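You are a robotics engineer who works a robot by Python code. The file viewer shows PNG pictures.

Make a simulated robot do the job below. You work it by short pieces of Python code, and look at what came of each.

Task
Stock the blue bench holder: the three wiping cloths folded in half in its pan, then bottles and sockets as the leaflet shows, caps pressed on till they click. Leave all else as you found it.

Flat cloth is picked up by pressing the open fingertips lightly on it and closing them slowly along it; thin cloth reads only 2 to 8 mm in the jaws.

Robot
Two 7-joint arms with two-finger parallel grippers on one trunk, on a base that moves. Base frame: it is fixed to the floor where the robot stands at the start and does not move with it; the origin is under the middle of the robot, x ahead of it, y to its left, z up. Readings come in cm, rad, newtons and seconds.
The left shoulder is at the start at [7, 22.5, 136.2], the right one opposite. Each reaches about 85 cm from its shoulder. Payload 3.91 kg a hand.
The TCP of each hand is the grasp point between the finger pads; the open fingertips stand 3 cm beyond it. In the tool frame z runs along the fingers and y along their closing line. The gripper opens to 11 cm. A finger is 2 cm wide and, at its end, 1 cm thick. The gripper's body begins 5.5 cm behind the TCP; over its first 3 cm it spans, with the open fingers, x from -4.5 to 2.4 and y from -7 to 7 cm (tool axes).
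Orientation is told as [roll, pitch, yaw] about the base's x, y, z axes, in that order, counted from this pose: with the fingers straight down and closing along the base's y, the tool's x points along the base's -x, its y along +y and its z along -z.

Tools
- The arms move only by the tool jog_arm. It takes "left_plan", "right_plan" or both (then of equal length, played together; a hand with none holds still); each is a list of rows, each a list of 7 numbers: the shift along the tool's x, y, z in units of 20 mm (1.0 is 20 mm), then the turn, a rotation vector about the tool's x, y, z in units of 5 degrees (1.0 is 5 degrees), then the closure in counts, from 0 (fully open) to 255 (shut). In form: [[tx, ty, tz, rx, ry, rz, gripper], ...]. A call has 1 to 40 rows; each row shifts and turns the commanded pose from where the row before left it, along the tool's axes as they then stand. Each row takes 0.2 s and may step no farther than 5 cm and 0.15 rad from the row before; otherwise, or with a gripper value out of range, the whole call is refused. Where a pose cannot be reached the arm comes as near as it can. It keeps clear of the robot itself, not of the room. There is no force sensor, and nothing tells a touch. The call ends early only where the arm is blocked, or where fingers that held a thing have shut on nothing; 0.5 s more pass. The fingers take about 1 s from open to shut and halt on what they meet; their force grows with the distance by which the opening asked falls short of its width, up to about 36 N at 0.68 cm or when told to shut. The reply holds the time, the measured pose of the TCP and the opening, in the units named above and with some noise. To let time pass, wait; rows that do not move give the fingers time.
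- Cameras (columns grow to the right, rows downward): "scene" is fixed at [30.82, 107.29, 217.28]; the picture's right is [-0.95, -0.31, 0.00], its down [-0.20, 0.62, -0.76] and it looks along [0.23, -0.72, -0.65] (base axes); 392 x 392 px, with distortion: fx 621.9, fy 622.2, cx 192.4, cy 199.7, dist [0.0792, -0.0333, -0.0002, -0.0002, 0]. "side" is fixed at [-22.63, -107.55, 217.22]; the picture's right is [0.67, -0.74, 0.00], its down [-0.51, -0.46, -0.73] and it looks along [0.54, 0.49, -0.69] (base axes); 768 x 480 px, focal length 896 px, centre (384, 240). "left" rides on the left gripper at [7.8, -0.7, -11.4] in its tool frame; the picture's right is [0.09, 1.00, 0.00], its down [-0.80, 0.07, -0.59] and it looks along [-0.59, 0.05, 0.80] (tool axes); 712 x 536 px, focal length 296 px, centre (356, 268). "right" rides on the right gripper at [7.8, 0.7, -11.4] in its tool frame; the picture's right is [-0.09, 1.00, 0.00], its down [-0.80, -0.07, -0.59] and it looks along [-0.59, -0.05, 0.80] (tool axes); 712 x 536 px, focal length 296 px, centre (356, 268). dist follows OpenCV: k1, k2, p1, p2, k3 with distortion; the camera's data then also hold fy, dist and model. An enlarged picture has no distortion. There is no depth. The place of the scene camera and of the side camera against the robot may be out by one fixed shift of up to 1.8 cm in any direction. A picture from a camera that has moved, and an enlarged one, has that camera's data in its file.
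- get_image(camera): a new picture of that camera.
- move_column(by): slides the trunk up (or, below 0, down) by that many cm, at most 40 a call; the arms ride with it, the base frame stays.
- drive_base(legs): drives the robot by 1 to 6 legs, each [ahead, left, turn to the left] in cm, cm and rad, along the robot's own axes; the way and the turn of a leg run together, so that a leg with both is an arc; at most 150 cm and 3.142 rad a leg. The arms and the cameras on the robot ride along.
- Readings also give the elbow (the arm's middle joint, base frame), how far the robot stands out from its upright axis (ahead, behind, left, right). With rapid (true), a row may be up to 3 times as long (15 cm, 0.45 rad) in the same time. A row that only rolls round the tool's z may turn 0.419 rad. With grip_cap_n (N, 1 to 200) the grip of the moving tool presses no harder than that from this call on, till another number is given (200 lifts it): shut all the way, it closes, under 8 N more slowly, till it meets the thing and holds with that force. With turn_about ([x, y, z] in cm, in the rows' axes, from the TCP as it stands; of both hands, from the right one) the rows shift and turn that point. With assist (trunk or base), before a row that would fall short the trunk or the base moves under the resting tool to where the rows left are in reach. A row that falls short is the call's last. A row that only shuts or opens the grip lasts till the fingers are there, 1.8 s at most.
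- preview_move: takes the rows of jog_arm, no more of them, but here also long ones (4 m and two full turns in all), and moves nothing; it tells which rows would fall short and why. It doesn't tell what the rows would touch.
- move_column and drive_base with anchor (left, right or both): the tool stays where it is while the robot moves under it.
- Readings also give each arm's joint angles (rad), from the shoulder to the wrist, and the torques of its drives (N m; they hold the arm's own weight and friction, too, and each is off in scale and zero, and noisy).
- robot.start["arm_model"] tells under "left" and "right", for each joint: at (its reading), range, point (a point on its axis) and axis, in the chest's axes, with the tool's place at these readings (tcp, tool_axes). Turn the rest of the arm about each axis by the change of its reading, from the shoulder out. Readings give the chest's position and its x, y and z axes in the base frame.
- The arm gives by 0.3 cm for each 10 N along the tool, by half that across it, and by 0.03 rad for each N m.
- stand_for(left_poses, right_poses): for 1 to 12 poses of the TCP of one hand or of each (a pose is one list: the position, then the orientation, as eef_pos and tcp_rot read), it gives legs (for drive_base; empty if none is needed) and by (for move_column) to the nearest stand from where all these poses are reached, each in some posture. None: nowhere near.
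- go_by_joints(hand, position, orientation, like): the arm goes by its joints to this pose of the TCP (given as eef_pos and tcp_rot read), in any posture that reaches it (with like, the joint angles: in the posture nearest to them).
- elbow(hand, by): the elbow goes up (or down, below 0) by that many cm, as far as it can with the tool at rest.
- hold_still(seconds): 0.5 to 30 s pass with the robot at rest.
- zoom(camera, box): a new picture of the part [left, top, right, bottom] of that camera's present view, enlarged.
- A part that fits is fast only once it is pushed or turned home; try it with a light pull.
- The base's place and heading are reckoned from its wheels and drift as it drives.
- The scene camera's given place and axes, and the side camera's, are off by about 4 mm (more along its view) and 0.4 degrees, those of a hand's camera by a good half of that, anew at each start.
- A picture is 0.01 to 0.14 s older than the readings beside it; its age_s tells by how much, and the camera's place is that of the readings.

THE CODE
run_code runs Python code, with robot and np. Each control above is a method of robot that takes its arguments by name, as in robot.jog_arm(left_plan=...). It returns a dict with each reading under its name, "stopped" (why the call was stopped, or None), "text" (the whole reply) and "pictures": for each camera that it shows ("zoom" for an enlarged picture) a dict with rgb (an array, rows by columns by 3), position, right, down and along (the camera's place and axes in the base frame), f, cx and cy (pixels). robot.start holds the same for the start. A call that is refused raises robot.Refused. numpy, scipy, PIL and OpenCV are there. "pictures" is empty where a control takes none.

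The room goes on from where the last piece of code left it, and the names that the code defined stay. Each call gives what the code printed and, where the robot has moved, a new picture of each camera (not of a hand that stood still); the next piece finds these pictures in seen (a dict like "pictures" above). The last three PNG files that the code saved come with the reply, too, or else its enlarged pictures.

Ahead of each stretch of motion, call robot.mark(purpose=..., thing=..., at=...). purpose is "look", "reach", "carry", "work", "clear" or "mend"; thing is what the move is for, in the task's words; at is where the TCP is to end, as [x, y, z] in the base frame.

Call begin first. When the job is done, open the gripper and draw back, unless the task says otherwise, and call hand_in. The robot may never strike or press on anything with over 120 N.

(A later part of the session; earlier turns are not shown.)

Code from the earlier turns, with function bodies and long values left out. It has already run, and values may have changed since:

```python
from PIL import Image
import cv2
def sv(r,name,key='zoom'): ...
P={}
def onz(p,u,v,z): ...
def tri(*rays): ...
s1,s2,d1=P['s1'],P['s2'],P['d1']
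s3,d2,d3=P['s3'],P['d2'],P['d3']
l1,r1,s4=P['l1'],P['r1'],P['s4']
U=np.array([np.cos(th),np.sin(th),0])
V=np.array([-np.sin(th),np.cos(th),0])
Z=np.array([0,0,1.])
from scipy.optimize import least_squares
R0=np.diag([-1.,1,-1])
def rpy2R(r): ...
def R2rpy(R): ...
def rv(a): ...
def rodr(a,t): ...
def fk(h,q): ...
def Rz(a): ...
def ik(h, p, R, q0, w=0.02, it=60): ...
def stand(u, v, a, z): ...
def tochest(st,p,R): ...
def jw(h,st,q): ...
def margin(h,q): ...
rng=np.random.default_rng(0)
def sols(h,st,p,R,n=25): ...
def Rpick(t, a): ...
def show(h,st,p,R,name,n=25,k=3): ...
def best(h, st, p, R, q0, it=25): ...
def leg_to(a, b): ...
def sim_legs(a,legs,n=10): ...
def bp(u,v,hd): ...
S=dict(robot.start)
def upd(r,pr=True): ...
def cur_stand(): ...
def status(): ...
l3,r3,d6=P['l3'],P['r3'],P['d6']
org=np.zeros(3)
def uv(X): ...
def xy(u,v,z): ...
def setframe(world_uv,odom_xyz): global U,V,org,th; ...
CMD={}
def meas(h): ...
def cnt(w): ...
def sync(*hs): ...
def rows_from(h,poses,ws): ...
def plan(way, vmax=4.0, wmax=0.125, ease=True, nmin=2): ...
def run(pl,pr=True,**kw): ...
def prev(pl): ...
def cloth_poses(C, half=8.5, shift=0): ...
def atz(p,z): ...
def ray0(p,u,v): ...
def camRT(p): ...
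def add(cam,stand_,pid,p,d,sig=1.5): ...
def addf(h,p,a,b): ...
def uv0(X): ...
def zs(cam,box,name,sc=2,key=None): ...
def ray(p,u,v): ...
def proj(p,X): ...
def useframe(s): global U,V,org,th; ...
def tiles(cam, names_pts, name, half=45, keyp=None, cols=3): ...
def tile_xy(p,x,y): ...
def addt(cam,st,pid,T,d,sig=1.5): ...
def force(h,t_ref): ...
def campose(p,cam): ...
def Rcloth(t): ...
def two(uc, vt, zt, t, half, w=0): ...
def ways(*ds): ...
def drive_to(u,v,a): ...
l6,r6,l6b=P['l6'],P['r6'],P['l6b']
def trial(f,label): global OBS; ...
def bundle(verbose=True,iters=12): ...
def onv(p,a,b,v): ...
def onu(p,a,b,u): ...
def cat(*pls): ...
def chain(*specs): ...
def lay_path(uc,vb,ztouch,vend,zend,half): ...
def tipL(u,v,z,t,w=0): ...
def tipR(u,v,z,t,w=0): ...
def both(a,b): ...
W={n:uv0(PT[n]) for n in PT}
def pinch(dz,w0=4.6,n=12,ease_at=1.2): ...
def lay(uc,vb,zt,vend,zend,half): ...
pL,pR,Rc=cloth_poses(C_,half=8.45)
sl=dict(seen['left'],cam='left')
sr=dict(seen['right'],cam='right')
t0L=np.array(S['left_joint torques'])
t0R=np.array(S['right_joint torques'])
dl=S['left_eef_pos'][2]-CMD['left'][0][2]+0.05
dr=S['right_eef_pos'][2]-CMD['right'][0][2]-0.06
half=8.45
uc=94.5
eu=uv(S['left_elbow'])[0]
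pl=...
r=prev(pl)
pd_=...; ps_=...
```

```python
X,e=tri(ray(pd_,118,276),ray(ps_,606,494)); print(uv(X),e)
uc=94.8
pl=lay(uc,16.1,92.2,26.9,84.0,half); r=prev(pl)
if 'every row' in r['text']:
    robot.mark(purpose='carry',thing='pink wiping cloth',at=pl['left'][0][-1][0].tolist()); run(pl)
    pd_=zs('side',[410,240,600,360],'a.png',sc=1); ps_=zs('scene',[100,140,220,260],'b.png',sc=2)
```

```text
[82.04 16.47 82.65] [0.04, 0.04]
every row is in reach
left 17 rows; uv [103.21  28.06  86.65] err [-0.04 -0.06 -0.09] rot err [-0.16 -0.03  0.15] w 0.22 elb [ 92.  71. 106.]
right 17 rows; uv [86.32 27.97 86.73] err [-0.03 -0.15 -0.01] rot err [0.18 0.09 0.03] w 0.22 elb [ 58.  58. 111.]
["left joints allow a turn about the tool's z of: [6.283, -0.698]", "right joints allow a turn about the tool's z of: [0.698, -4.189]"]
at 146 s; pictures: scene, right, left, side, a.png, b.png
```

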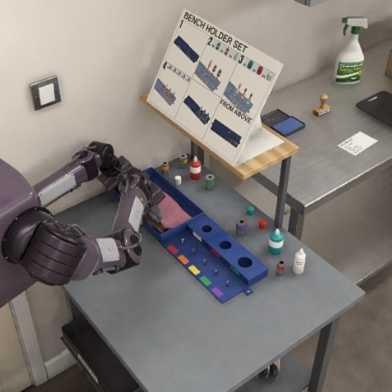

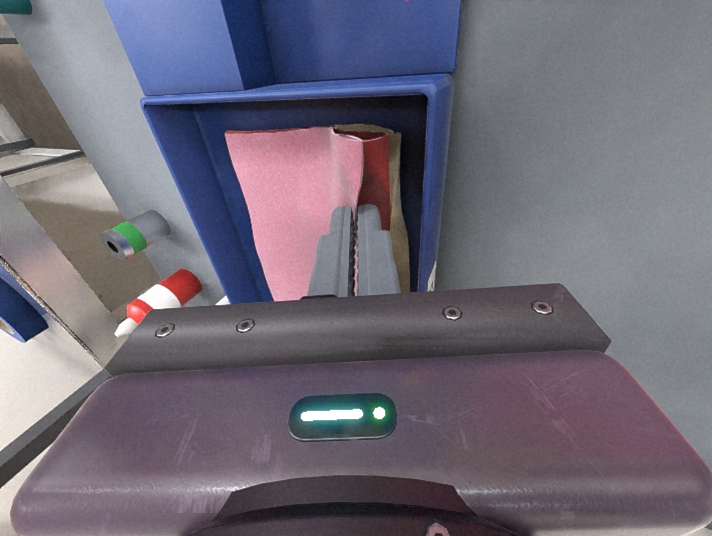

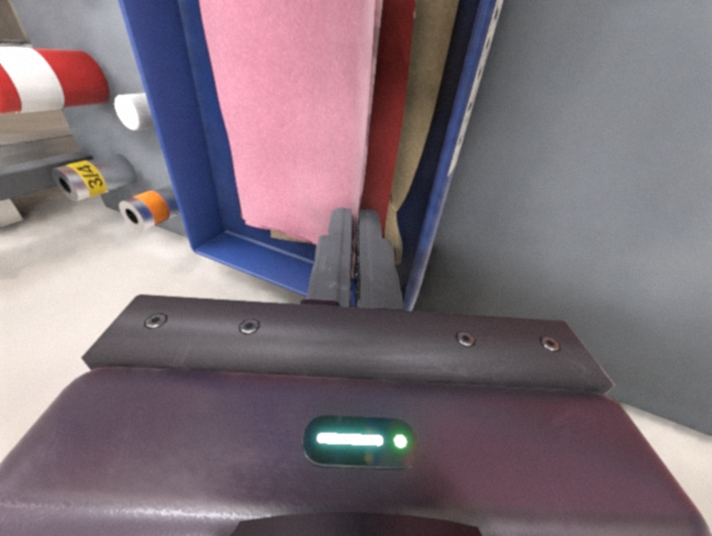

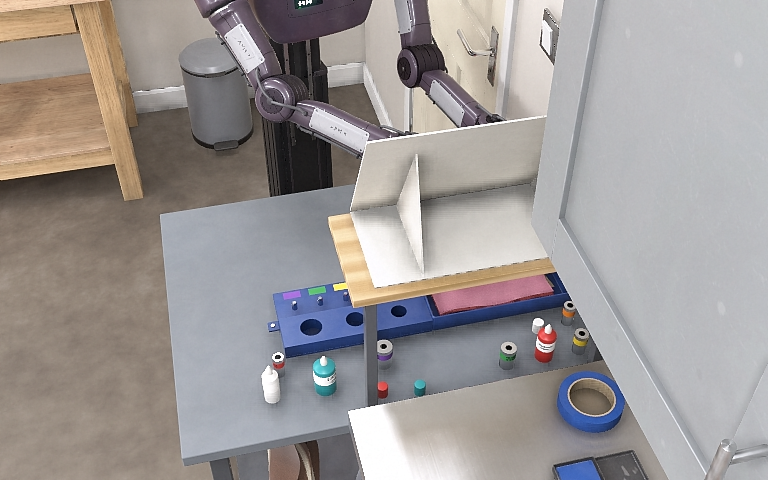

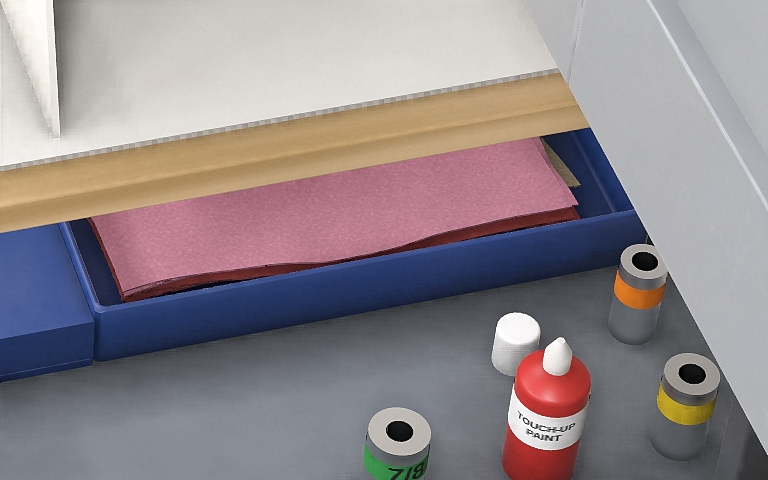

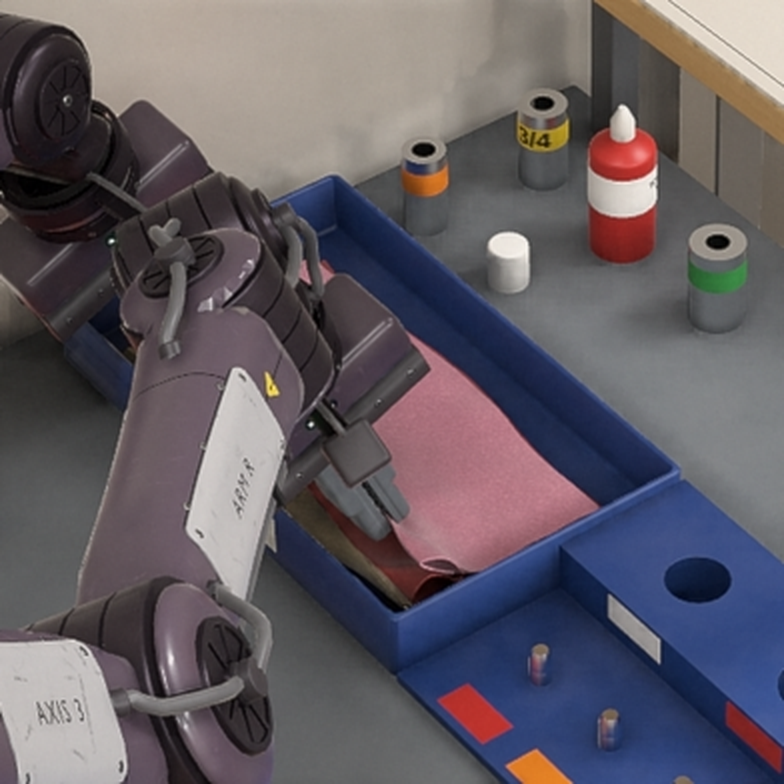

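```python
def width(p,a,b,X):
    o,_=campose(p,p['cam']); d=np.linalg.norm(X-o); return d*np.arccos(ray(p,*a)[1]@ray(p,*b)[1])
w_=lambda n,dz=0: xy(*W[n])+dz*Z
print('teal',width(s2,(449,315),(543,322),w_('tealtip',-4)),'holeT',width(s2,(245,437),(342,441),w_('holeT')),'holeR',width(s2,(124,325),(206,328),w_('holeR')),'holeW',width(s2,(11,219),(78,221),w_('holeW')))
print('red b',width(s1,(348,260),(440,260),w_('redtip',-4)),'white b',width(d6,(656,800),(724,795),w_('wtip',-3)))
print('purple',width(s2,(235,176),(309,177),w_('purple')),'red s',width(s2,(509,441),(555,442),w_('redsock')),'green',width(s1,(482,324),(561,324),w_('green')),'yellow',width(s1,(254,139),(323,139),w_('yellow')),'orange',width(s1,(99,202),(161,202),w_('orange')))
print('caps',width(s2,(309,100),(353,101),w_('tcap')),width(s2,(385,188),(431,189),w_('rcap')),width(s1,(214,345),(271,345),w_('wcap')),'nozzle',width(s1,(378,172),(412,172),w_('redtip')),'sock hole',width(s1,(505,322),(537,322),w_('green')))
print('shelf',uv(tri(ray(s4,513,519),ray(d2,1114,281))[0]),uv(onv(s4,513,534,15.9)),uv(onz(s4,47,165,112.7)),uv(onz(s4,758,392,112.7)))
print('post',uv(onz(s2,515,221,80)),uv(onz(s2,485,205,80)),uv(onz(s2,538,208,80)))
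print('far post',uv(onz(l6,478,617,80)),uv(onz(l6,472,590,80)),uv(onz(l6,447,568,80)))
print('leaflet',uv(tri(ray(s4,470,477),ray(d2,1243,248))[0]))
def zon(p,a,b,X):
    o,d=ray(p,a,b); t=((X-o)[:2]@d[:2])/(d[:2]@d[:2]); return (o+t*d)[2]
print('red bottle z: nozzle base',zon(s1,394,181,w_('redtip')),'cone base',zon(s1,394,158,w_('redtip')),'shoulder',zon(s1,394,203,w_('redtip')),'bottom',zon(s1,394,320,w_('redtip')))
```

```text
teal 4.334583231643411 holeT 4.374603999219863 holeR 3.813294789068039 holeW 3.2068487294043457
red b 3.669110270466599 white b 3.121185229954657
purple 3.5313312760686624 red s 2.0350452243456707 green 3.0849423846001898 yellow 2.8087431238213902 orange 2.486166340539948
caps 2.1898057515352622 2.232055478882854 2.2664712117521097 nozzle 1.3394583051870654 sock hole 1.2496051402557422
shelf [ 60.43  15.96 112.75] [ 60.32  15.9  111.57] [110.28  15.64 112.7 ] [ 60.46  -4.84 112.7 ]
post [62.4  -3.24 80.  ] [64.13 -2.86 80.  ] [62.37 -4.78 80.  ]
far post [108.29  -3.28  80.  ] [106.75  -3.26  80.  ] [106.36  -4.97  80.  ]
leaflet [ 64.43  15.87 113.36]
red bottle z: nozzle base 87.30074284694652 cone base 88.44586375023874 shoulder 86.1978204483053 bottom 80.20443957560187
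at 146 s; pictures: none, as the robot has not moved
```

```python
def boxpts(lo,hi,s=0.7):
    ax=[np.linspace(a,b,max(2,int(np.ceil((b-a)/s))+1)) for a,b in zip(lo,hi)]; G=np.stack(np.meshgrid(*ax,indexing='ij'),-1).reshape(-1,3)
    m=np.zeros(len(G),bool)
    for k in range(3): m|=np.isclose(G[:,k],lo[k])|np.isclose(G[:,k],hi[k])
    return G[m]
BODY=[('body',boxpts((-2.4,-6.1,-11.5),(2.4,6.1,-5.5)),0),('box',boxpts((-4.5,-2.3,-12.5),(-2.4,2.3,-7.5)),0),
 ('flange',np.array([[3.8*np.cos(a),3.8*np.sin(a),z] for a in np.arange(0,6.28,0.25) for z in(-11.5,-13,-15)]),0),('cam',np.array([[8.6,-0.7,-12.5],[5,0,-13.5]]),2.4)]
def fing(w):
    w=w/2+0.15
    return np.vstack([boxpts((-1,s*w if s>0 else -w-t,z0),(1,w+t if s>0 else -w,z1),0.5) for s in(1,-1) for t,z0,z1 in((1.0,0.6,3),(1.5,-5.5,0.6))])
OBJ={'wb':[46.05,4.67,80,1.5,87.3,89.3],'tb':[56.23,4.45,80,2.1,87.3,89.3],'rb':[99.43,1.76,80,1.8,87.3,89.3],
 'tc':[73.34,-0.8,80,1.1,82.5],'rc':[66.33,0.4,80,1.1,82.5],'wc':[100.67,8.44,80,1.1,82.5],
 'rs':[48.23,9.98,80,1.0,85],'os':[107.35,9.04,80,1.2,85],'ys':[106.71,1.53,80,1.37,85],'gs':[91.67,1.54,80,1.53,85],'ps':[68.37,7.71,80,1.75,85]}
PEG={'rs':75.5,'os':70.1,'ys':64.65,'gs':59.26,'ps':53.87}
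BOXES={'table':((28,-5.5,70),(112.6,62.7,80)),'shelf':((60.2,-5,111.4),(110.4,16.0,113.4)),'leaflet':((64,5,113),(106,16,140)),'wall':((113.4,-50,0),(130,200,250)),'switch':((111.8,40,117),(114,52,128)),'handle':((107.3,79,98.5),(114,92,102.5)),'frame':((112,67,0),(114,77,210)),
 'post':((62.2,-5,80),(64.3,-2.8,112)),'post2':((106.3,-5.2,80),(108.5,-3.1,112)),'block':((50,13.35,80),(80,21.1,83.4)),'plate':((50,21.1,80),(80,30.9,80.5)),'pan':((80,13.35,80),(109.6,30.55,83.9)),'steel':((58,-70,82),(113,-6,86))}
def sdbox(X,b):
    lo,hi=np.array(b[0]),np.array(b[1]); d=np.maximum(lo-X,X-hi); return np.linalg.norm(np.maximum(d,0),axis=1)+np.minimum(d.max(1),0)
def sdcyl(X,u,v,z0,r,z1):
    d=np.c_[np.hypot(X[:,0]-u,X[:,1]-v)-r,np.maximum(z0-X[:,2],X[:,2]-z1)]; return np.linalg.norm(np.maximum(d,0),axis=1)+np.minimum(d.max(1),0)
def UVs(X): X=X-org; return np.c_[X@U,X@V,X[:,2]]
def clear(p,R,w,arm=None,skip=(),obj=None,held=None,n=3):
    parts=[(nm,UVs(p+G@R.T),r) for nm,G,r in BODY]+[('fing',UVs(p+fing(w)@R.T),0)]
    if held is not None:
        off,r_,hh=held; c=p+R@off; parts.append(('held',UVs(np.array([c+r_*np.array([np.cos(a),np.sin(a),0])+z*Z for a in np.arange(0,6.28,0.3) for z in np.linspace(0,hh,5)])),0))
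    if arm is not None:
        parts+=[('j6',arm[5:6],5),('j5',arm[4:5],5),('fore',np.linspace(arm[3],arm[4],10),4),('elb',arm[3:4],6),('upper',np.linspace(arm[1],arm[3],10),5)]
    else: parts.append(('j6',UVs((p-19*R[:,2])[None]),5))
    out=[]; obj=obj or OBJ
    for nm,X,r in parts:
        for k,b in BOXES.items():
            if k in skip or (nm,k) in skip: continue
            out.append((round(float(sdbox(X,b).min()-r),2),nm,k))
        for k,o in obj.items():
            if k in skip or (nm,k) in skip: continue
            d=sdcyl(X,*o[:5]).min()
            if len(o)>5: d=min(d,sdcyl(X,o[0],o[1],o[4],o[6] if len(o)>6 else 0.7,o[5]).min())
            out.append((round(float(d-r),2),nm,k))
    out.sort(); return out[:n]
def grasp(u,v,zc,t,a,d=1.7):
    # pad point d cm beyond the TCP lies on the axis at height zc
    R=Rpick(t,a); return xy(u,v,zc)-d*R[:,2],R
T=[('wb',46.05,4.67,85.7,38),('tb',56.23,4.45,85.7,38),('rb',99.43,1.76,85.7,38),('hT',55.87,17.26,86.1,38),('hW',73.88,17.23,86.1,38),('tc',73.34,-0.8,81.7,35),('rc',66.33,0.4,81.7,35),('wc',100.67,8.44,81.7,35),('cT',55.87,17.26,89.5,35),('cW',73.88,17.23,89.5,35),('rs',48.23,9.98,84,35),('ys',106.71,1.53,84,38),('os',107.35,9.04,84,38),('p1',75.5,25.5,84.5,35),('p5',53.87,25.5,84.5,35)]
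def yawfor(u,v): return float(np.clip(np.degrees(np.arctan2(u-77,68-v)),-25,25))
qP=[1.0,0.6,0,1.0,0,-1.0,3.0]
def evalst(st,q0,verbose=False):
    ms=[]
    for nm,u,v,zc,t in T:
        a=yawfor(u,v) if v<15 else 0
        p,R=grasp(u,v,zc,t,a); Ss=[best('left',st,p,R,q) for q in q0]; q,m=max(Ss,key=lambda s:s[1]); ms.append(m)
        if verbose: print(nm,'a %.0f'%a,q,'m %.2f'%m,'elb',jw('left',st,q)[3].round(0),clear(p,R,4,jw('left',st,q),skip=(nm,'table'),n=2))
    return np.array(ms)
q0=[[1.0,0.6,-0.3,1.0,0,-1.0,2.5],[1.0,0.6,0.3,1.0,0,-1.0,-2.5]]
for (u0,a) in [(63,-35),(66,-45),(70,-35),(72,-60)]:
    for z in (112,118):
        m=evalst(stand(u0,88.5,a,z),q0); print(u0,a,z,m)
```

```text
63 -35 112 [0.41 0.42 0.41 0.44 0.4  0.41 0.41 0.41 0.32 0.32 0.43 0.41 0.41 0.34
 0.31]
63 -35 118 [0.41 0.42 0.42 0.58 0.45 0.41 0.41 0.43 0.45 0.41 0.42 0.4  0.42 0.42
 0.46]
66 -45 112 [0.42 0.42 0.4  0.4  0.38 0.42 0.42 0.4  0.28 0.29 0.43 0.4  0.39 0.28
 0.28]
66 -45 118 [0.42 0.42 0.41 0.55 0.43 0.42 0.42 0.41 0.42 0.39 0.43 0.41 0.4  0.35
 0.43]
70 -35 112 [0.42 0.43 0.43 0.44 0.47 0.43 0.43 0.44 0.33 0.32 0.44 0.43 0.43 0.36
 0.3 ]
70 -35 118 [0.41 0.43 0.44 0.57 0.51 0.42 0.42 0.45 0.46 0.48 0.44 0.44 0.44 0.44
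 0.44]
72 -60 112 [0.42 0.42 0.39 0.37 0.35 0.41 0.42 0.4  0.25 0.27 0.42 0.39 0.4  0.21
 0.25]
72 -60 118 [0.43 0.43 0.4  0.52 0.42 0.42 0.43 0.4  0.39 0.36 0.44 0.4  0.39 0.3
 0.4 ]
at 146 s; pictures: none, as the robot has not moved
```

```python
st=stand(65,88.7,-40,119)
print('branch +'); evalst(st,[q0[0]],True)
print('branch -'); evalst(st,[q0[1]],True)
```

```text
branch +
wb a -25 [ 0.86  0.01  0.38  0.86  0.4  -0.97  2.63] m 0.37 elb [ 63.  50. 101.] [(3.07, 'body', 'tb'), (3.55, 'fing', 'rs')]
tb a -18 [ 0.7   0.06  0.45  1.12  0.4  -1.08  2.62] m 0.38 elb [67. 51. 97.] [(4.41, 'j6', 'shelf'), (4.91, 'fing', 'rs')]
rb a 19 [ 0.64  0.52  0.97  0.96  0.4  -1.01  2.61] m 0.39 elb [80. 46. 99.] [(2.44, 'fing', 'ys'), (2.51, 'fing', 'gs')]
hT a 0 [ 0.4   0.1  -0.07  1.54  1.16 -1.22  2.67] m 0.31 elb [71. 56. 92.] [(1.06, 'fing', 'block'), (5.52, 'fing', 'plate')]
hW a 0 [ 0.16  0.03  0.5   1.85  0.67 -1.3   2.62] m 0.38 elb [75. 62. 90.] [(1.06, 'fing', 'block'), (3.02, 'fing', 'pan')]
tc a -3 [ 0.76  0.28  0.69  0.86  0.39 -0.96  2.62] m 0.38 elb [ 72.  47. 100.] [(1.28, 'body', 'ps'), (2.2, 'box', 'ps')]
rc a -9 [ 0.76  0.2   0.61  0.89  0.39 -0.98  2.62] m 0.38 elb [70. 48. 99.] [(1.22, 'body', 'ps'), (1.66, 'box', 'ps')]
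wc a 22 [ 0.47  0.38  1.06  1.2   0.42 -1.09  2.61] m 0.39 elb [79. 50. 95.] [(0.84, 'fing', 'pan'), (2.07, 'fing', 'os')]
cT a 0 [ 0.48  0.32 -0.27  1.54  1.24 -1.51  2.78] m 0.22 elb [75. 51. 95.] [(4.46, 'fing', 'block'), (4.47, 'cam', 'shelf')]
cW a 0 [ 0.17  0.21  0.38  1.86  0.8  -1.49  2.65] m 0.35 elb [79. 59. 91.] [(3.42, 'cam', 'shelf'), (4.46, 'fing', 'block')]
rs a -25 [ 0.65 -0.03  0.31  1.16  0.45 -1.12  2.64] m 0.37 elb [65. 54. 96.] [(3.0, 'fing', 'block'), (3.07, 'fing', 'wb')]
ys a 24 [ 0.7   0.69  1.06  0.69  0.37 -0.86  2.61] m 0.39 elb [ 84.  44. 103.] [(0.7, 'body', 'rb'), (1.1, 'fing', 'rb')]
os a 25 [ 0.46  0.46  1.17  1.18  0.35 -1.07  2.61] m 0.39 elb [82. 50. 96.] [(1.42, 'fing', 'pan'), (1.6, 'body', 'wall')]
p1 a 0 [-0.08 -0.05  0.47  2.1   0.71 -1.35  2.62] m 0.35 elb [78. 70. 89.] [(1.26, 'fing', 'pan'), (2.36, 'fing', 'plate')]
p5 a 0 [ 0.36  0.43 -0.58  1.69  1.42 -1.55  2.95] m 0.05 elb [79. 52. 94.] [(2.36, 'fing', 'plate'), (2.9, 'fing', 'block')]
branch -
wb a -25 [ 0.8   0.35 -0.1   0.87 -0.36 -0.98 -2.59] m 0.41 elb [ 72.  46. 101.] [(3.07, 'body', 'tb'), (3.55, 'fing', 'rs')]
tb a -18 [ 0.59  0.42  0.12  1.13 -0.4  -1.08 -2.58] m 0.42 elb [77. 48. 97.] [(4.4, 'j6', 'shelf'), (4.91, 'fing', 'rs')]
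rb a 19 [ 0.3   0.76  0.72  0.97 -0.38 -1.02 -2.58] m 0.42 elb [ 90.  49. 100.] [(2.44, 'fing', 'ys'), (2.51, 'fing', 'gs')]
hT a 0 [ 0.27  0.45 -0.14  1.67  0.06 -1.42 -2.37] m 0.58 elb [82. 53. 93.] [(1.06, 'fing', 'block'), (5.52, 'fing', 'plate')]
hW a 0 [-0.    0.25  0.56  1.88 -0.38 -1.33 -2.55] m 0.45 elb [83. 62. 90.] [(1.06, 'fing', 'block'), (3.02, 'fing', 'pan')]
tc a -3 [ 0.59  0.59  0.26  0.87 -0.37 -0.97 -2.59] m 0.41 elb [ 81.  46. 100.] [(1.28, 'body', 'ps'), (2.2, 'box', 'ps')]
rc a -9 [ 0.62  0.53  0.17  0.9  -0.37 -0.98 -2.59] m 0.41 elb [79. 46. 99.] [(1.22, 'body', 'ps'), (1.66, 'box', 'ps')]
wc a 22 [ 0.1   0.59  0.9   1.21 -0.39 -1.1  -2.58] m 0.42 elb [89. 54. 95.] [(0.84, 'fing', 'pan'), (2.07, 'fing', 'os')]
cT a 0 [ 0.33  0.39 -0.06  1.69 -0.02 -1.54 -2.4 ] m 0.46 elb [80. 53. 93.] [(4.46, 'fing', 'block'), (4.47, 'cam', 'shelf')]
cW a 0 [ 0.13  0.19  0.64  1.89 -0.48 -1.5  -2.59] m 0.41 elb [80. 60. 90.] [(3.42, 'cam', 'shelf'), (4.46, 'fing', 'block')]
rs a -25 [ 0.58  0.32  0.02  1.17 -0.4  -1.14 -2.58] m 0.43 elb [74. 49. 96.] [(3.0, 'fing', 'block'), (3.07, 'fing', 'wb')]
ys a 24 [ 0.35  0.89  0.7   0.69 -0.34 -0.87 -2.59] m 0.41 elb [ 92.  47. 103.] [(0.7, 'body', 'rb'), (1.1, 'fing', 'rb')]
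os a 25 [ 0.06  0.65  1.02  1.17 -0.43 -1.05 -2.59] m 0.41 elb [91. 54. 96.] [(1.42, 'fing', 'pan'), (1.6, 'body', 'wall')]
p1 a 0 [-0.19  0.05  0.66  2.11 -0.47 -1.37 -2.55] m 0.40 elb [83. 70. 89.] [(1.26, 'fing', 'pan'), (2.36, 'fing', 'plate')]
p5 a 0 [ 0.17  0.48 -0.28  1.85  0.07 -1.54 -2.2 ] m 0.47 elb [84. 55. 93.] [(2.36, 'fing', 'plate'), (2.9, 'fing', 'block')]
at 146 s; pictures: none, as the robot has not moved
```

```python
robot.mark(purpose='clear',thing='pink wiping cloth',at=two(uc,29.5,89,24,half)['left'][0].tolist())
run({h:([CMD[h]],[1.1]) for h in CMD},pr=False)
c,C=cur_stand(); bx=np.r_[c[:2],0]
Rp=C@rodr(np.array([0,1.,0]),np.radians(-35))@Rz(np.radians(75))@R0; pp_=bx+C@np.array([38,-25,0])+104*Z
print(uv(pp_),best('right',(c,C),pp_,Rp,S['right_joint angles']))
Rl=Rcloth(30)
pl=plan(ways(two(uc,27.9,85.8,24,half,1.2),two(uc,30.5,89.5,25,half,2.5),{'left':(xy(101,36,104),Rl,5.0),'right':(pp_,Rp,5)}),vmax=3.2,wmax=0.09)
r=prev(pl)
if 'every row' in r['text']:
    run(pl); status()
pd_=zs('side',[410,240,600,360],'a.png',sc=1); ps_=zs('scene',[100,140,220,260],'b.png',sc=2)
```

```text
["left joints allow a turn about the tool's z of: [6.283, -0.698]", "right joints allow a turn about the tool's z of: [0.698, -4.189]"]
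[ 52.05  46.35 103.84] (array([-0.31, -0.38,  0.37,  2.49, -0.74, -1.51, -1.08]), np.float64(-1.5097989905866296))
every row is in reach
left 17 rows; uv [101.    35.85 103.9 ] err [ 0.   -0.15 -0.1 ] rot err [-0.05 -0.24  0.26] w 5.07 elb [ 91.  76. 103.]
right 17 rows; uv [ 52.01  46.24 103.88] err [-0.04 -0.11  0.04] rot err [ 0.14  0.19 -0.02] w 5.01 elb [ 33.  78. 105.]
["left joints allow a turn about the tool's z of: [1.047, -2.793]", "right joints allow a turn about the tool's z of: [5.061, -0.873]"]
t 152.2 base uv [68.76 89.27] hd -77.7 chest z 131.28
left uv [101.    35.85 103.9 ] rpy [-0.522, -0.004, -0.562] w 5.07 elb [ 91.  76. 103.] q [ 0.3  -0.1   0.04  1.83  0.16 -1.62  1.17]
right uv [ 52.01  46.24 103.88] rpy [-0.59, -0.143, -0.572] w 5.01 elb [ 33.  78. 105.] q [-0.23  0.51 -0.4   2.51  1.41 -1.58 -2.08]
at 152 s; pictures: scene, right, left, side, a.png, b.png
```

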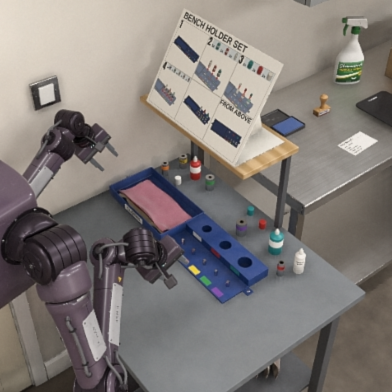

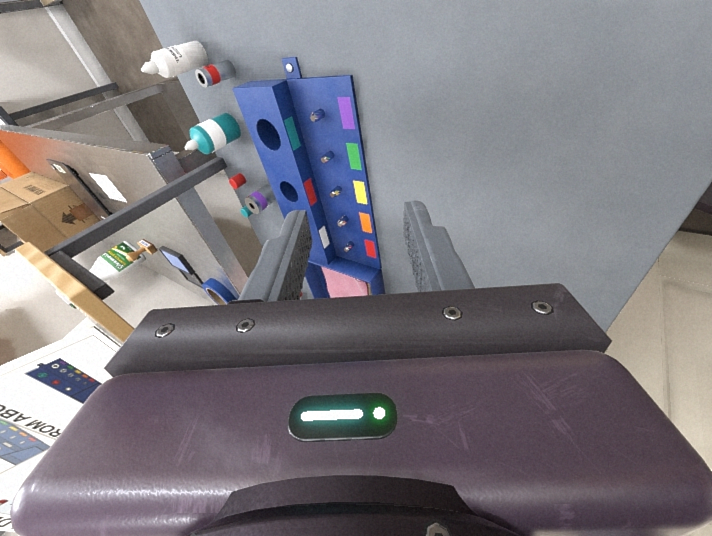

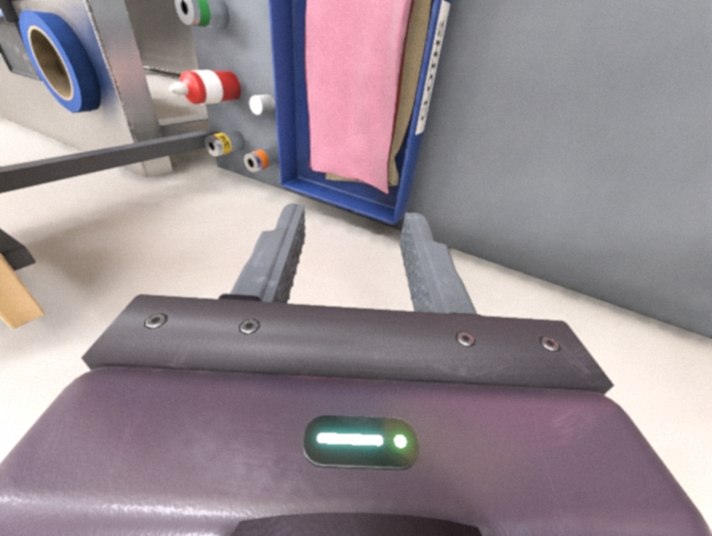

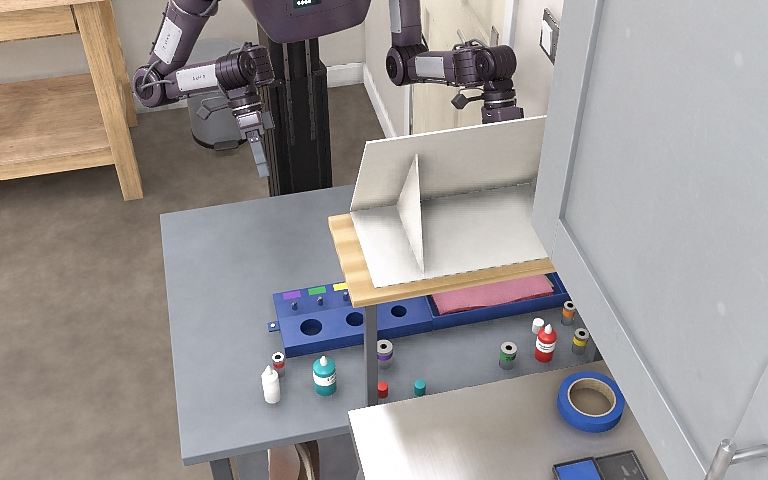

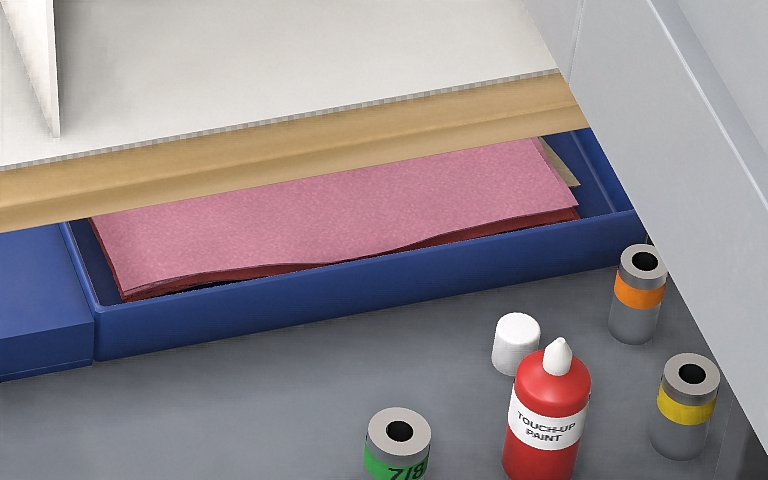

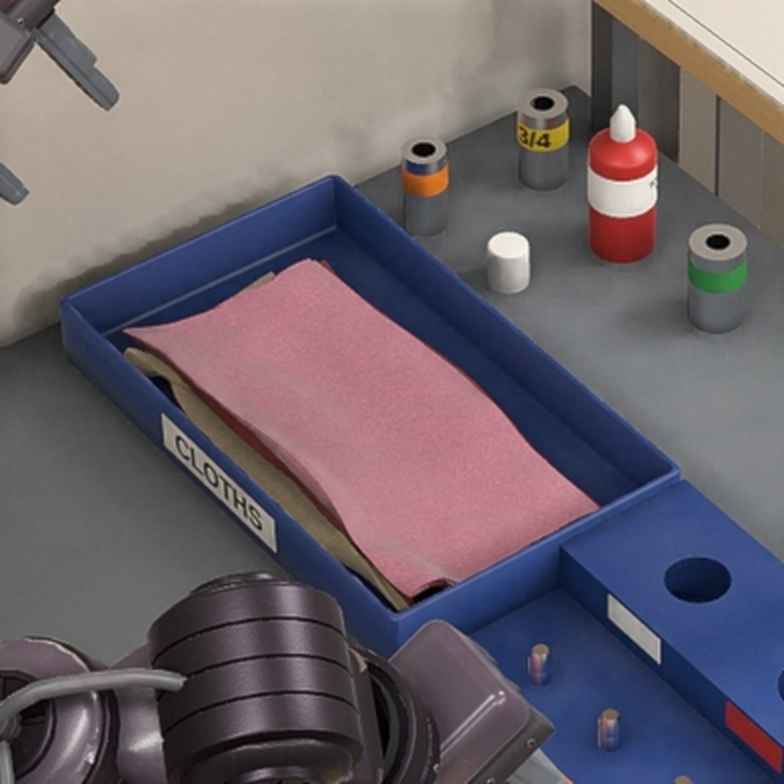

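```python
pa=zs('left',[260,60,440,240],'a.png',sc=1); pb=zs('right',[130,30,400,310],'b.png',key='r8',sc=2); pa2=zs('left',[160,0,300,190],'c.png',key='l8',sc=2)
sl=dict(robot.get_image(camera='left')['pictures']['left'],cam='left')
X,e=tri(ray(sl,388,192),ray(ps_,122,330)); print(uv(X),e)
```

```text
[106.49  28.9   83.25] [0.01, 0.01]
at 152 s; pictures: a.png, b.png, c.png
```

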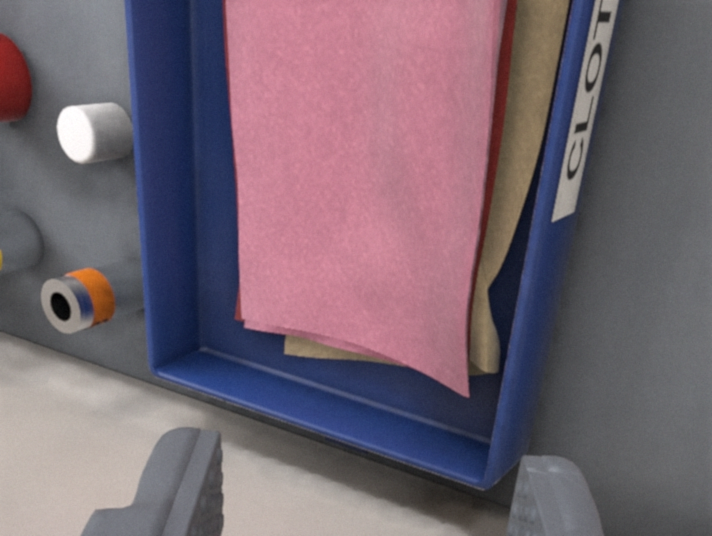

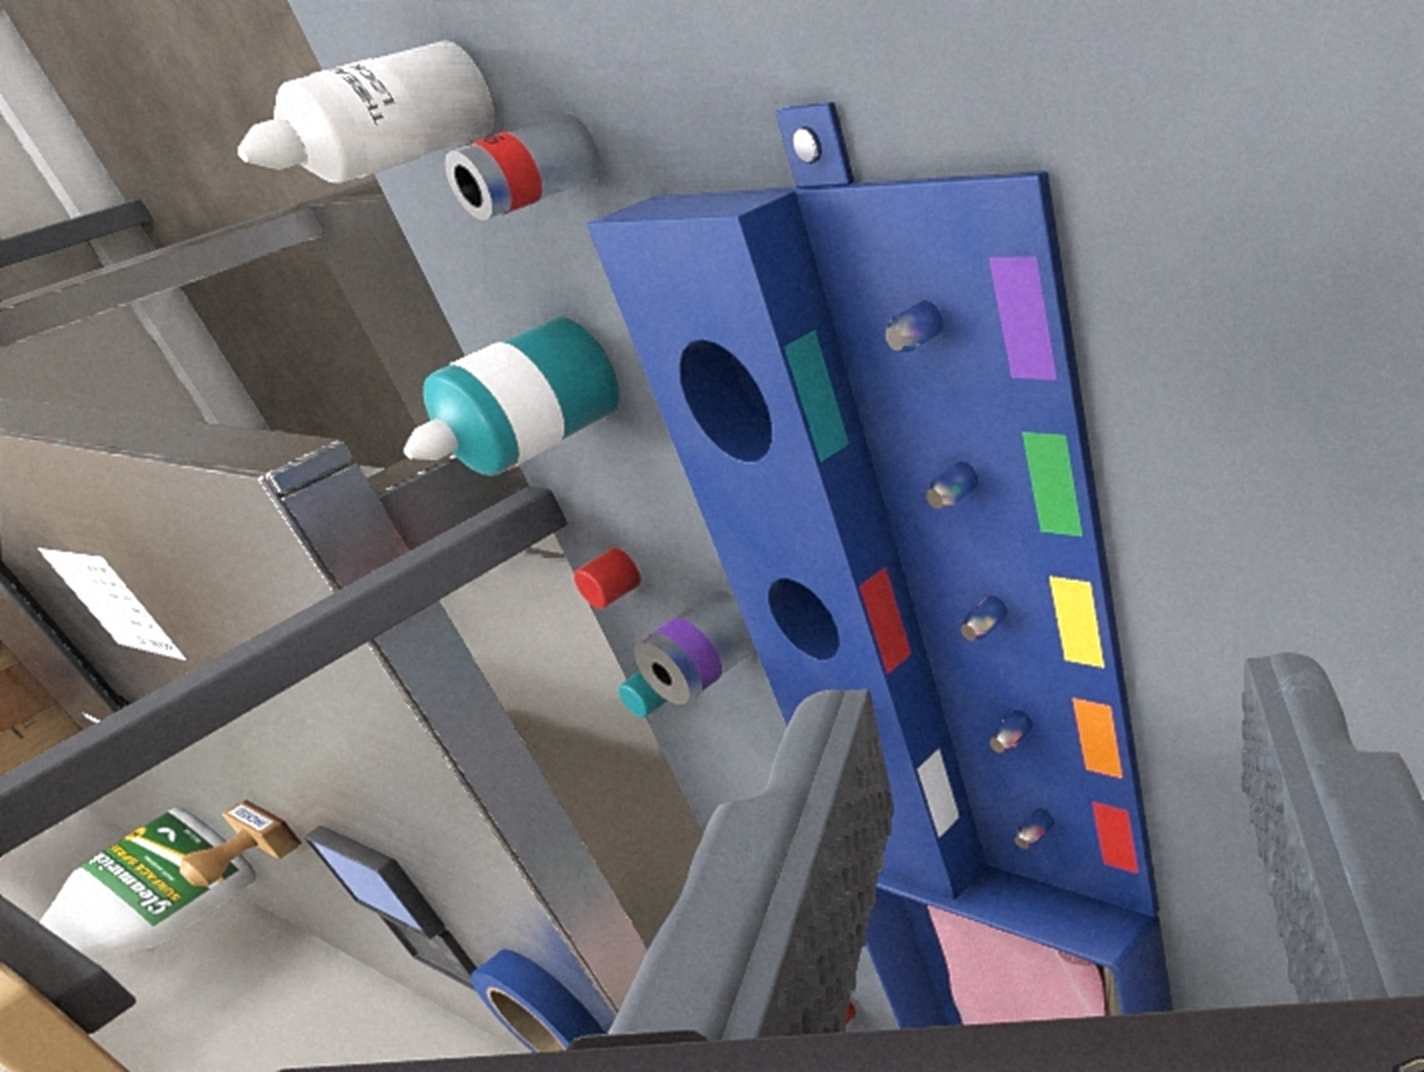

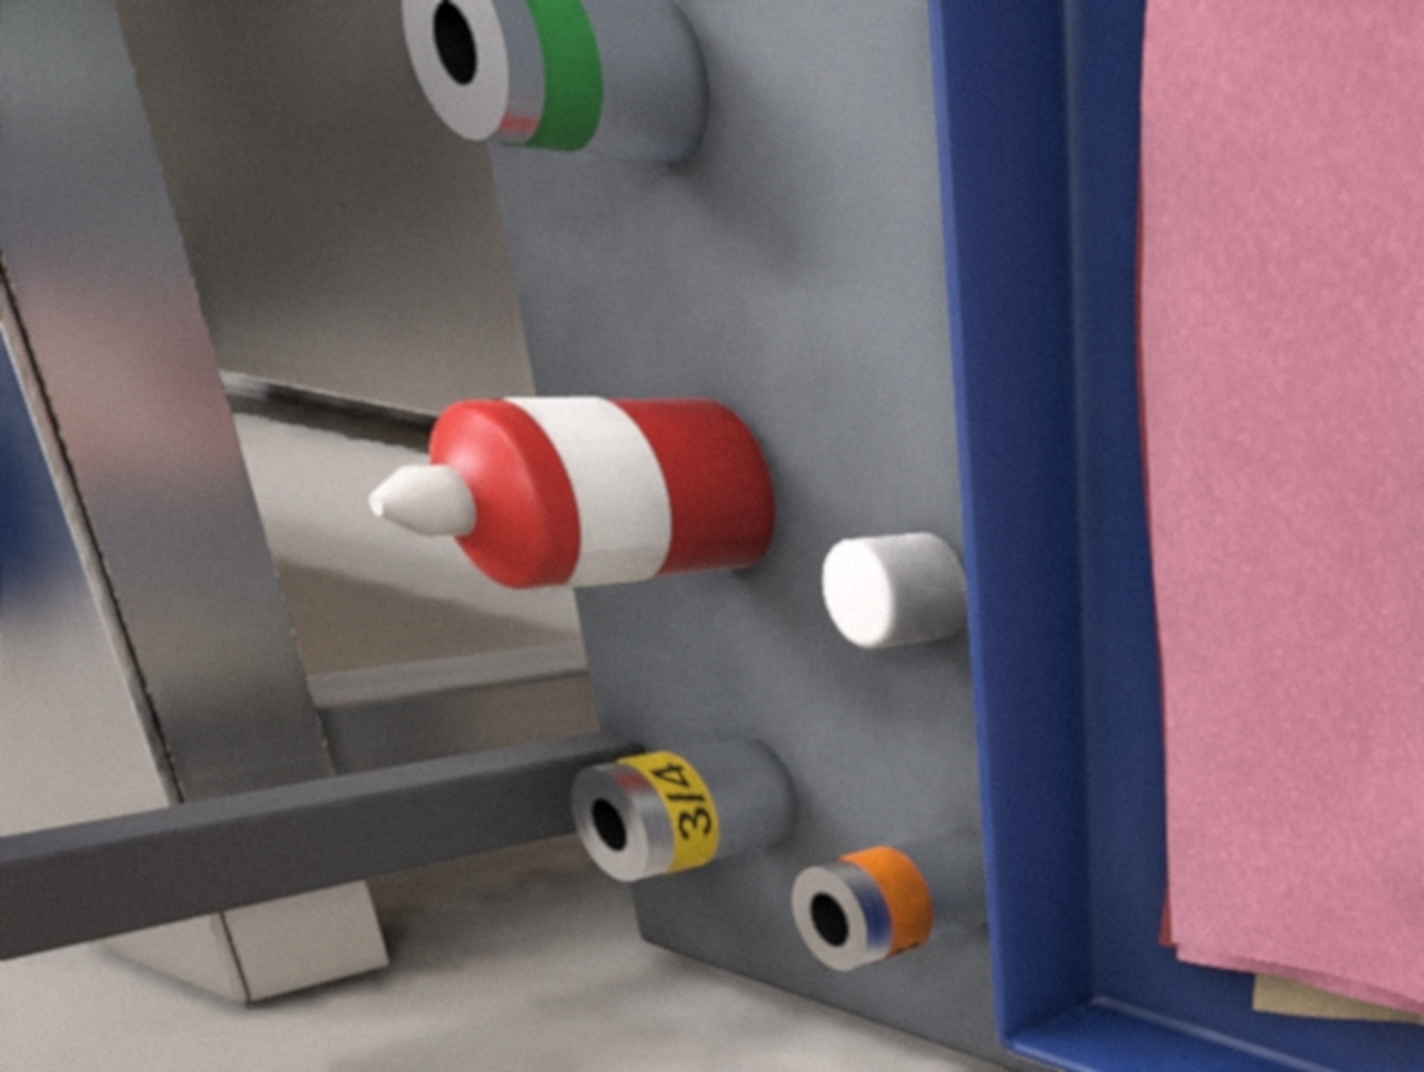

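```python
r8,l8=P['r8'],P['l8']
add('right',2,'R8',r8,{'wtip':(241,153),'redsock':(469,184),'tealtip':(408,452),'screw':(805,145),'blockBR':(588,223),'blockFR':(739,218),'holeT':(726,400),'holeR':(803,619),'rcap':(590,588),'purple':(661,672),'peg5':(897,339),'peg4':(936,498),'peg3':(969,631),'peg2':(997,744),'peg1':(1022,841)},2)
add('left',2,'L8',l8,{'green':(455,42),'redtip':(375,505),'wcap':(856,593),'yellow':(609,824),'orange':(828,918)},2)
CAM,STS,PP,PT=bundle(); W={n:uv0(PT[n]) for n in PT}; useframe(STS[2])
print('; '.join('%s %s'%(n,W[n]) for n in W if n[:3] in('peg','hol') or n in('green','yellow','orange','purple','redsock','wcap','tcap','rcap','wtip','redtip','tealtip')))
robot.mark(purpose='reach',thing='white bottle',at=xy(43,31,104).tolist())
drive_to(65,88.8,-40)
```

```text
it 3 rms 0.45 fing [-0.33  0.4  -0.53 -0.34  0.84  0.11] pp max 0.074
left [ 0.06 -0.16  0.36] [-0.32 -0.09  0.08]
right [-0.02  0.19  0.13] [ 0.1  -0.04 -0.02]
scene [-1.12 -0.91 -1.52] [-0.35  0.02 -0.1 ]
side [ 0.5  -1.07  0.07] [ 0.18 -0.15  0.06]
{0: ([0.0, 0.0], 0.0), 1: ([2.11, -0.85], 1.34), 2: ([2.31, -1.45], 1.49)}
green [91.75  1.55 84.99]; holeR [64.9  17.26 83.39]; holeT [55.89 17.27 83.39]; holeW [73.93 17.25 83.39]; orange [107.45   9.06  84.98]; peg1 [75.66 25.34 82.22]; peg2 [70.1  25.47 82.39]; peg3 [64.66 25.58 82.48]; peg4 [59.28 25.62 82.53]; peg5 [53.89 25.62 82.53]; purple [68.41  7.72 85.04]; rcap [66.38  0.4  82.42]; redsock [48.24  9.99 85.01]; redtip [99.55  1.77 89.19]; tcap [73.4  -0.8  82.45]; tealtip [56.24  4.46 89.21]; wcap [100.76   8.46  82.43]; wtip [46.06  4.66 89.22]; yellow [106.84   1.55  84.96]
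leg [1.4320792304672234, -3.649629373673005, -0.9144201852907707]
chest axes: [[-0.9599, -0.2804, -0.0025], [0.2804, -0.9599, 0.0007], [-0.0026, 0.0, 1.0]]
t 155.4 base uv [64.36 88.53] hd -131.1 chest z 131.28
left uv [ 41.35  30.65 103.93] rpy [-0.522, -0.004, -1.494] w 5.07 elb [ 67.  62. 103.] q [ 0.3  -0.1   0.04  1.83  0.16 -1.62  1.17]
right uv [ 20.45  76.13 103.88] rpy [-0.59, -0.145, -1.504] w 5.01 elb [ 35. 110. 105.] q [-0.23  0.51 -0.4   2.51  1.41 -1.58 -2.08]
at 155 s; pictures: scene, right, left, side
```

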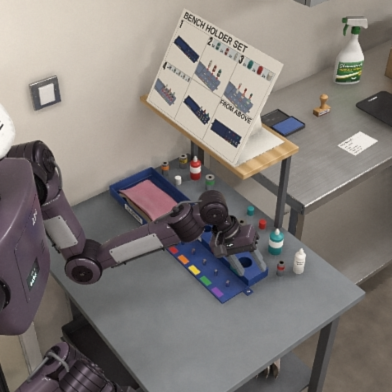

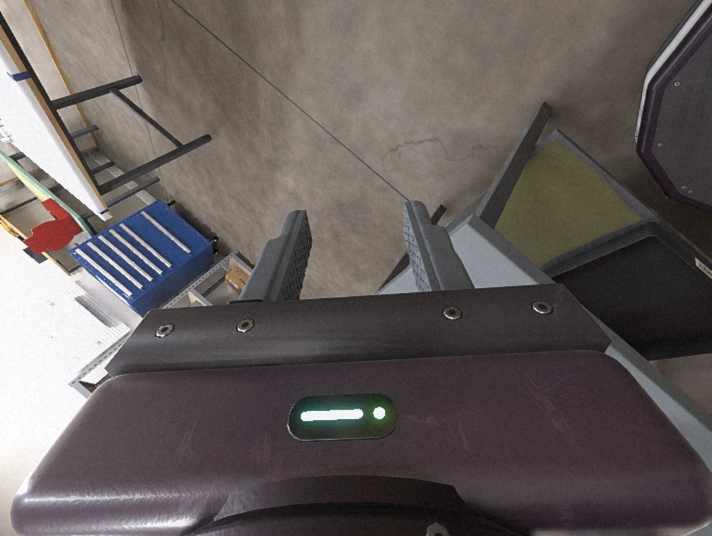

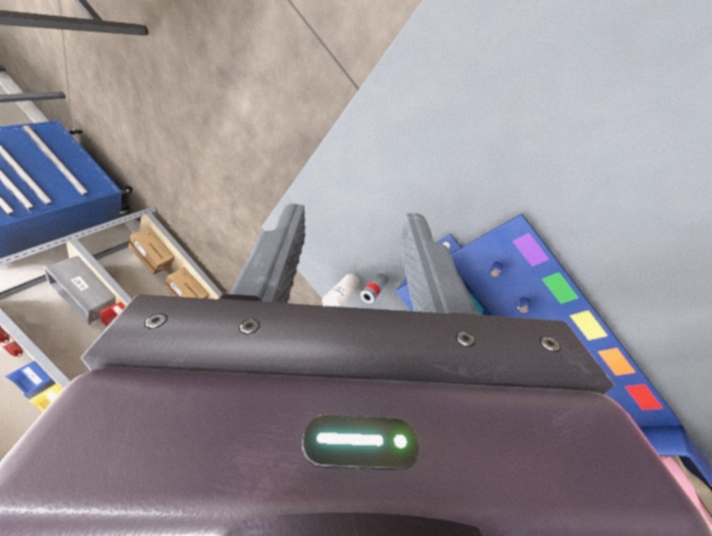

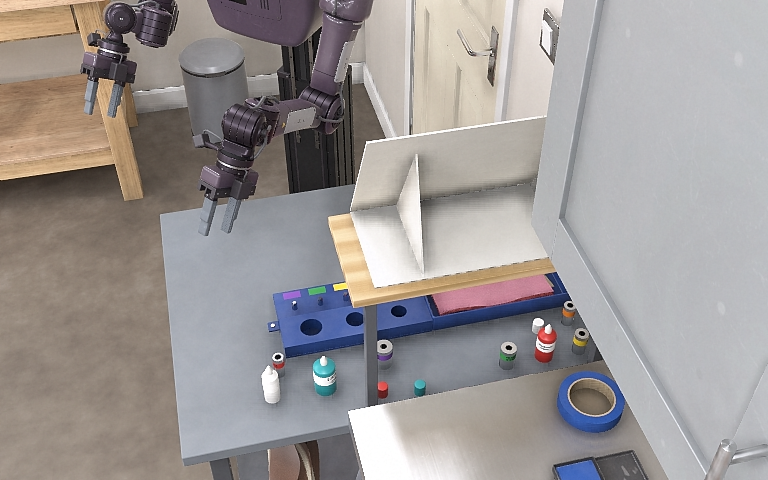

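```python
from scipy.ndimage import map_coordinates, gaussian_filter
def projN(p,X):
    o,M=campose(p,p['cam']); d=(X-o)@M; sc=p.get('sc',1)
    return np.c_[(d[:,0]/d[:,2]*p['f']+p['cx'])*sc-0.5,(d[:,1]/d[:,2]*p['f']+p['cy'])*sc-0.5]
BASEPIC={}
def zoom_at(cam,X,half):
    b=dict(robot.get_image(camera=cam)['pictures'][cam],cam=cam); H,Wd=b['rgb'].shape[:2]
    q=np.array([proj(b,X+half*(a*U+c*V)) for a in(-1,1) for c in(-1,1)]); lo=q.min(0); hi=q.max(0); c=(lo+hi)/2
    hw=max((hi-lo)[0]/2,(hi-lo)[1]/2*Wd/H,Wd/12); hh=hw*H/Wd; hw=min(hw,Wd/2); hh=min(hh,H/2)
    cx=np.clip(c[0],hw,Wd-hw); cy=np.clip(c[1],hh,H-hh)
    return zs(cam,[int(round(cx-hw)),int(round(cy-hh)),int(round(cx+hw)),int(round(cy+hh))],None,sc=1)
def rect(p,X,half,N=400):
    g=(np.arange(N)+0.5)/N*2*half-half; A,B=np.meshgrid(g,-g); q=projN(p,X+A.reshape(-1,1)*U+B.reshape(-1,1)*V).astype(np.float32)
    return cv2.remap(p['rgb'],q[:,0].reshape(N,N),q[:,1].reshape(N,N),cv2.INTER_CUBIC)
def samp(p,X,sig=1.0):
    if 'sm' not in p: p['sm']=np.stack([gaussian_filter(p['rgb'][...,k].astype(float),sig) for k in range(3)],-1)
    q=projN(p,X); return np.stack([map_coordinates(p['sm'][...,k],[q[:,1],q[:,0]],order=1,mode='nearest') for k in range(3)],-1)
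def fitcircle(p,X,r,band=0.5,pol=0,fixr=False,angs=None):
    X=np.array(X,float); an=np.radians(np.arange(0,360,4)) if angs is None else np.radians(angs)
    D=np.cos(an)[:,None]*U+np.sin(an)[:,None]*V
    for b in (band,band*0.5,min(0.12,band*0.3)):
        rs=np.arange(max(0.03,r-b),r+b,0.008); I=samp(p,(X+D[:,None,:]*rs[None,:,None]).reshape(-1,3)).reshape(len(an),len(rs),3)
        G=gaussian_filter(I,(0,2,0),order=(0,1,0)); g=np.linalg.norm(G,axis=2) if pol==0 else pol*G.sum(2)
        k=g.argmax(1); E=np.c_[np.cos(an),np.sin(an)]*rs[k][:,None]; bestc=None
        for _ in range(300):
            i=rng.choice(len(E),3,replace=False)
            try: s=np.linalg.solve(np.c_[2*E[i],np.ones(3)],(E[i]**2).sum(1))
            except: continue
            rr=np.sqrt(max(1e-9,s[2]+s[:2]@s[:2]))
            if abs(rr-r)>(0.07 if fixr else 0.25): continue
            inl=np.abs(np.linalg.norm(E-s[:2],axis=1)-rr)<0.025
            if bestc is None or inl.sum()>bestc[0].sum(): bestc=(inl,s[:2],rr)
        if bestc is None: return X,r,0
        inl,c0,rr=bestc
        s=least_squares(lambda x:np.linalg.norm(E[inl]-x[:2],axis=1)-(r if fixr else x[2]),np.r_[c0,rr]).x
        X=X+s[0]*U+s[1]*V; r=r if fixr else s[2]
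    return X,r,inl.mean()
def circles(cam,items,name,cols=3):
    # items: name -> (X, r, dict)
    ims=[];out={}
    for n,(X,r,kw) in items.items():
        kw=dict(kw); half=kw.pop('half',r+0.9); fit=kw.pop('fit',True); p=zoom_at(cam,X,half)
        Xc,rc,fr=fitcircle(p,X,r,**kw) if fit else (X,r,0); t=rect(p,X,half); s=200/half
        c=((Xc-X)@U*s+199.5,-(Xc-X)@V*s+199.5)
        for a in np.arange(0,6.28,0.2): cv2.circle(t,(int(round(c[0]+rc*s*np.cos(a))),int(round(c[1]+rc*s*np.sin(a)))),1,(0,255,0),-1)
        cv2.drawMarker(t,(200,200),(255,0,255),cv2.MARKER_CROSS,10,1); cv2.putText(t,'%s %.0fpx/cm'%(n,s),(5,20),0,0.6,(255,255,0),2); ims.append(t)
        out[n]=dict(X=Xc,r=rc,fr=fr,p=p,X0=X,s=s); print(n,'uv',uv(Xc).round(3).tolist(),'d',(uv(Xc)-uv(X))[:2].round(3).tolist(),'r %.3f inl %.2f'%(rc,fr))
    cols=min(cols,len(ims))
    while len(ims)%cols: ims.append(np.zeros_like(ims[0]))
    Image.fromarray(np.vstack([np.hstack(ims[i:i+cols]) for i in range(0,len(ims),cols)])).save(name); return out
def addc(cam,st,pid,res,names=None,sig=1.5):
    for n in (names or res): add(cam,st,pid,res[n]['p'],{n:projN(res[n]['p'],res[n]['X'][None])[0]},sig)
def label_centre(p,X):
    # X: rough centre on the plate; colour blob's centroid in the plate's plane
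    half=3.0; t=cv2.GaussianBlur(rect(p,X,half,600),(0,0),1.5).astype(float); c0=np.median(t[285:315,285:315].reshape(-1,3),axis=0)
    d=np.linalg.norm(t-c0,axis=2); bg=np.median(d[[100,110,490,500],250:350]); m=(d<bg*0.5).astype(np.uint8); n,lab=cv2.connectedComponents(m); m=lab==lab[300,300]
    ys,xs=np.nonzero(m); return X+((xs.mean()+0.5)/100-half)*U-((ys.mean()+0.5)/100-half)*V,m.sum()/1e4
LAB={'lab5':53.9,'lab4':59.3,'lab3':64.7,'lab2':70.1,'lab1':75.5}
p=zs('left',[350,190,690,440],'a.png',key='l9',sc=2)
print([uv(onz(p,*q,80.5)) for q in [(741,254),(881,422)]])
```

```text
[array([53.32, 29.43, 80.5 ]), array([59.15, 29.63, 80.5 ])]
at 155 s; pictures: a.png
```

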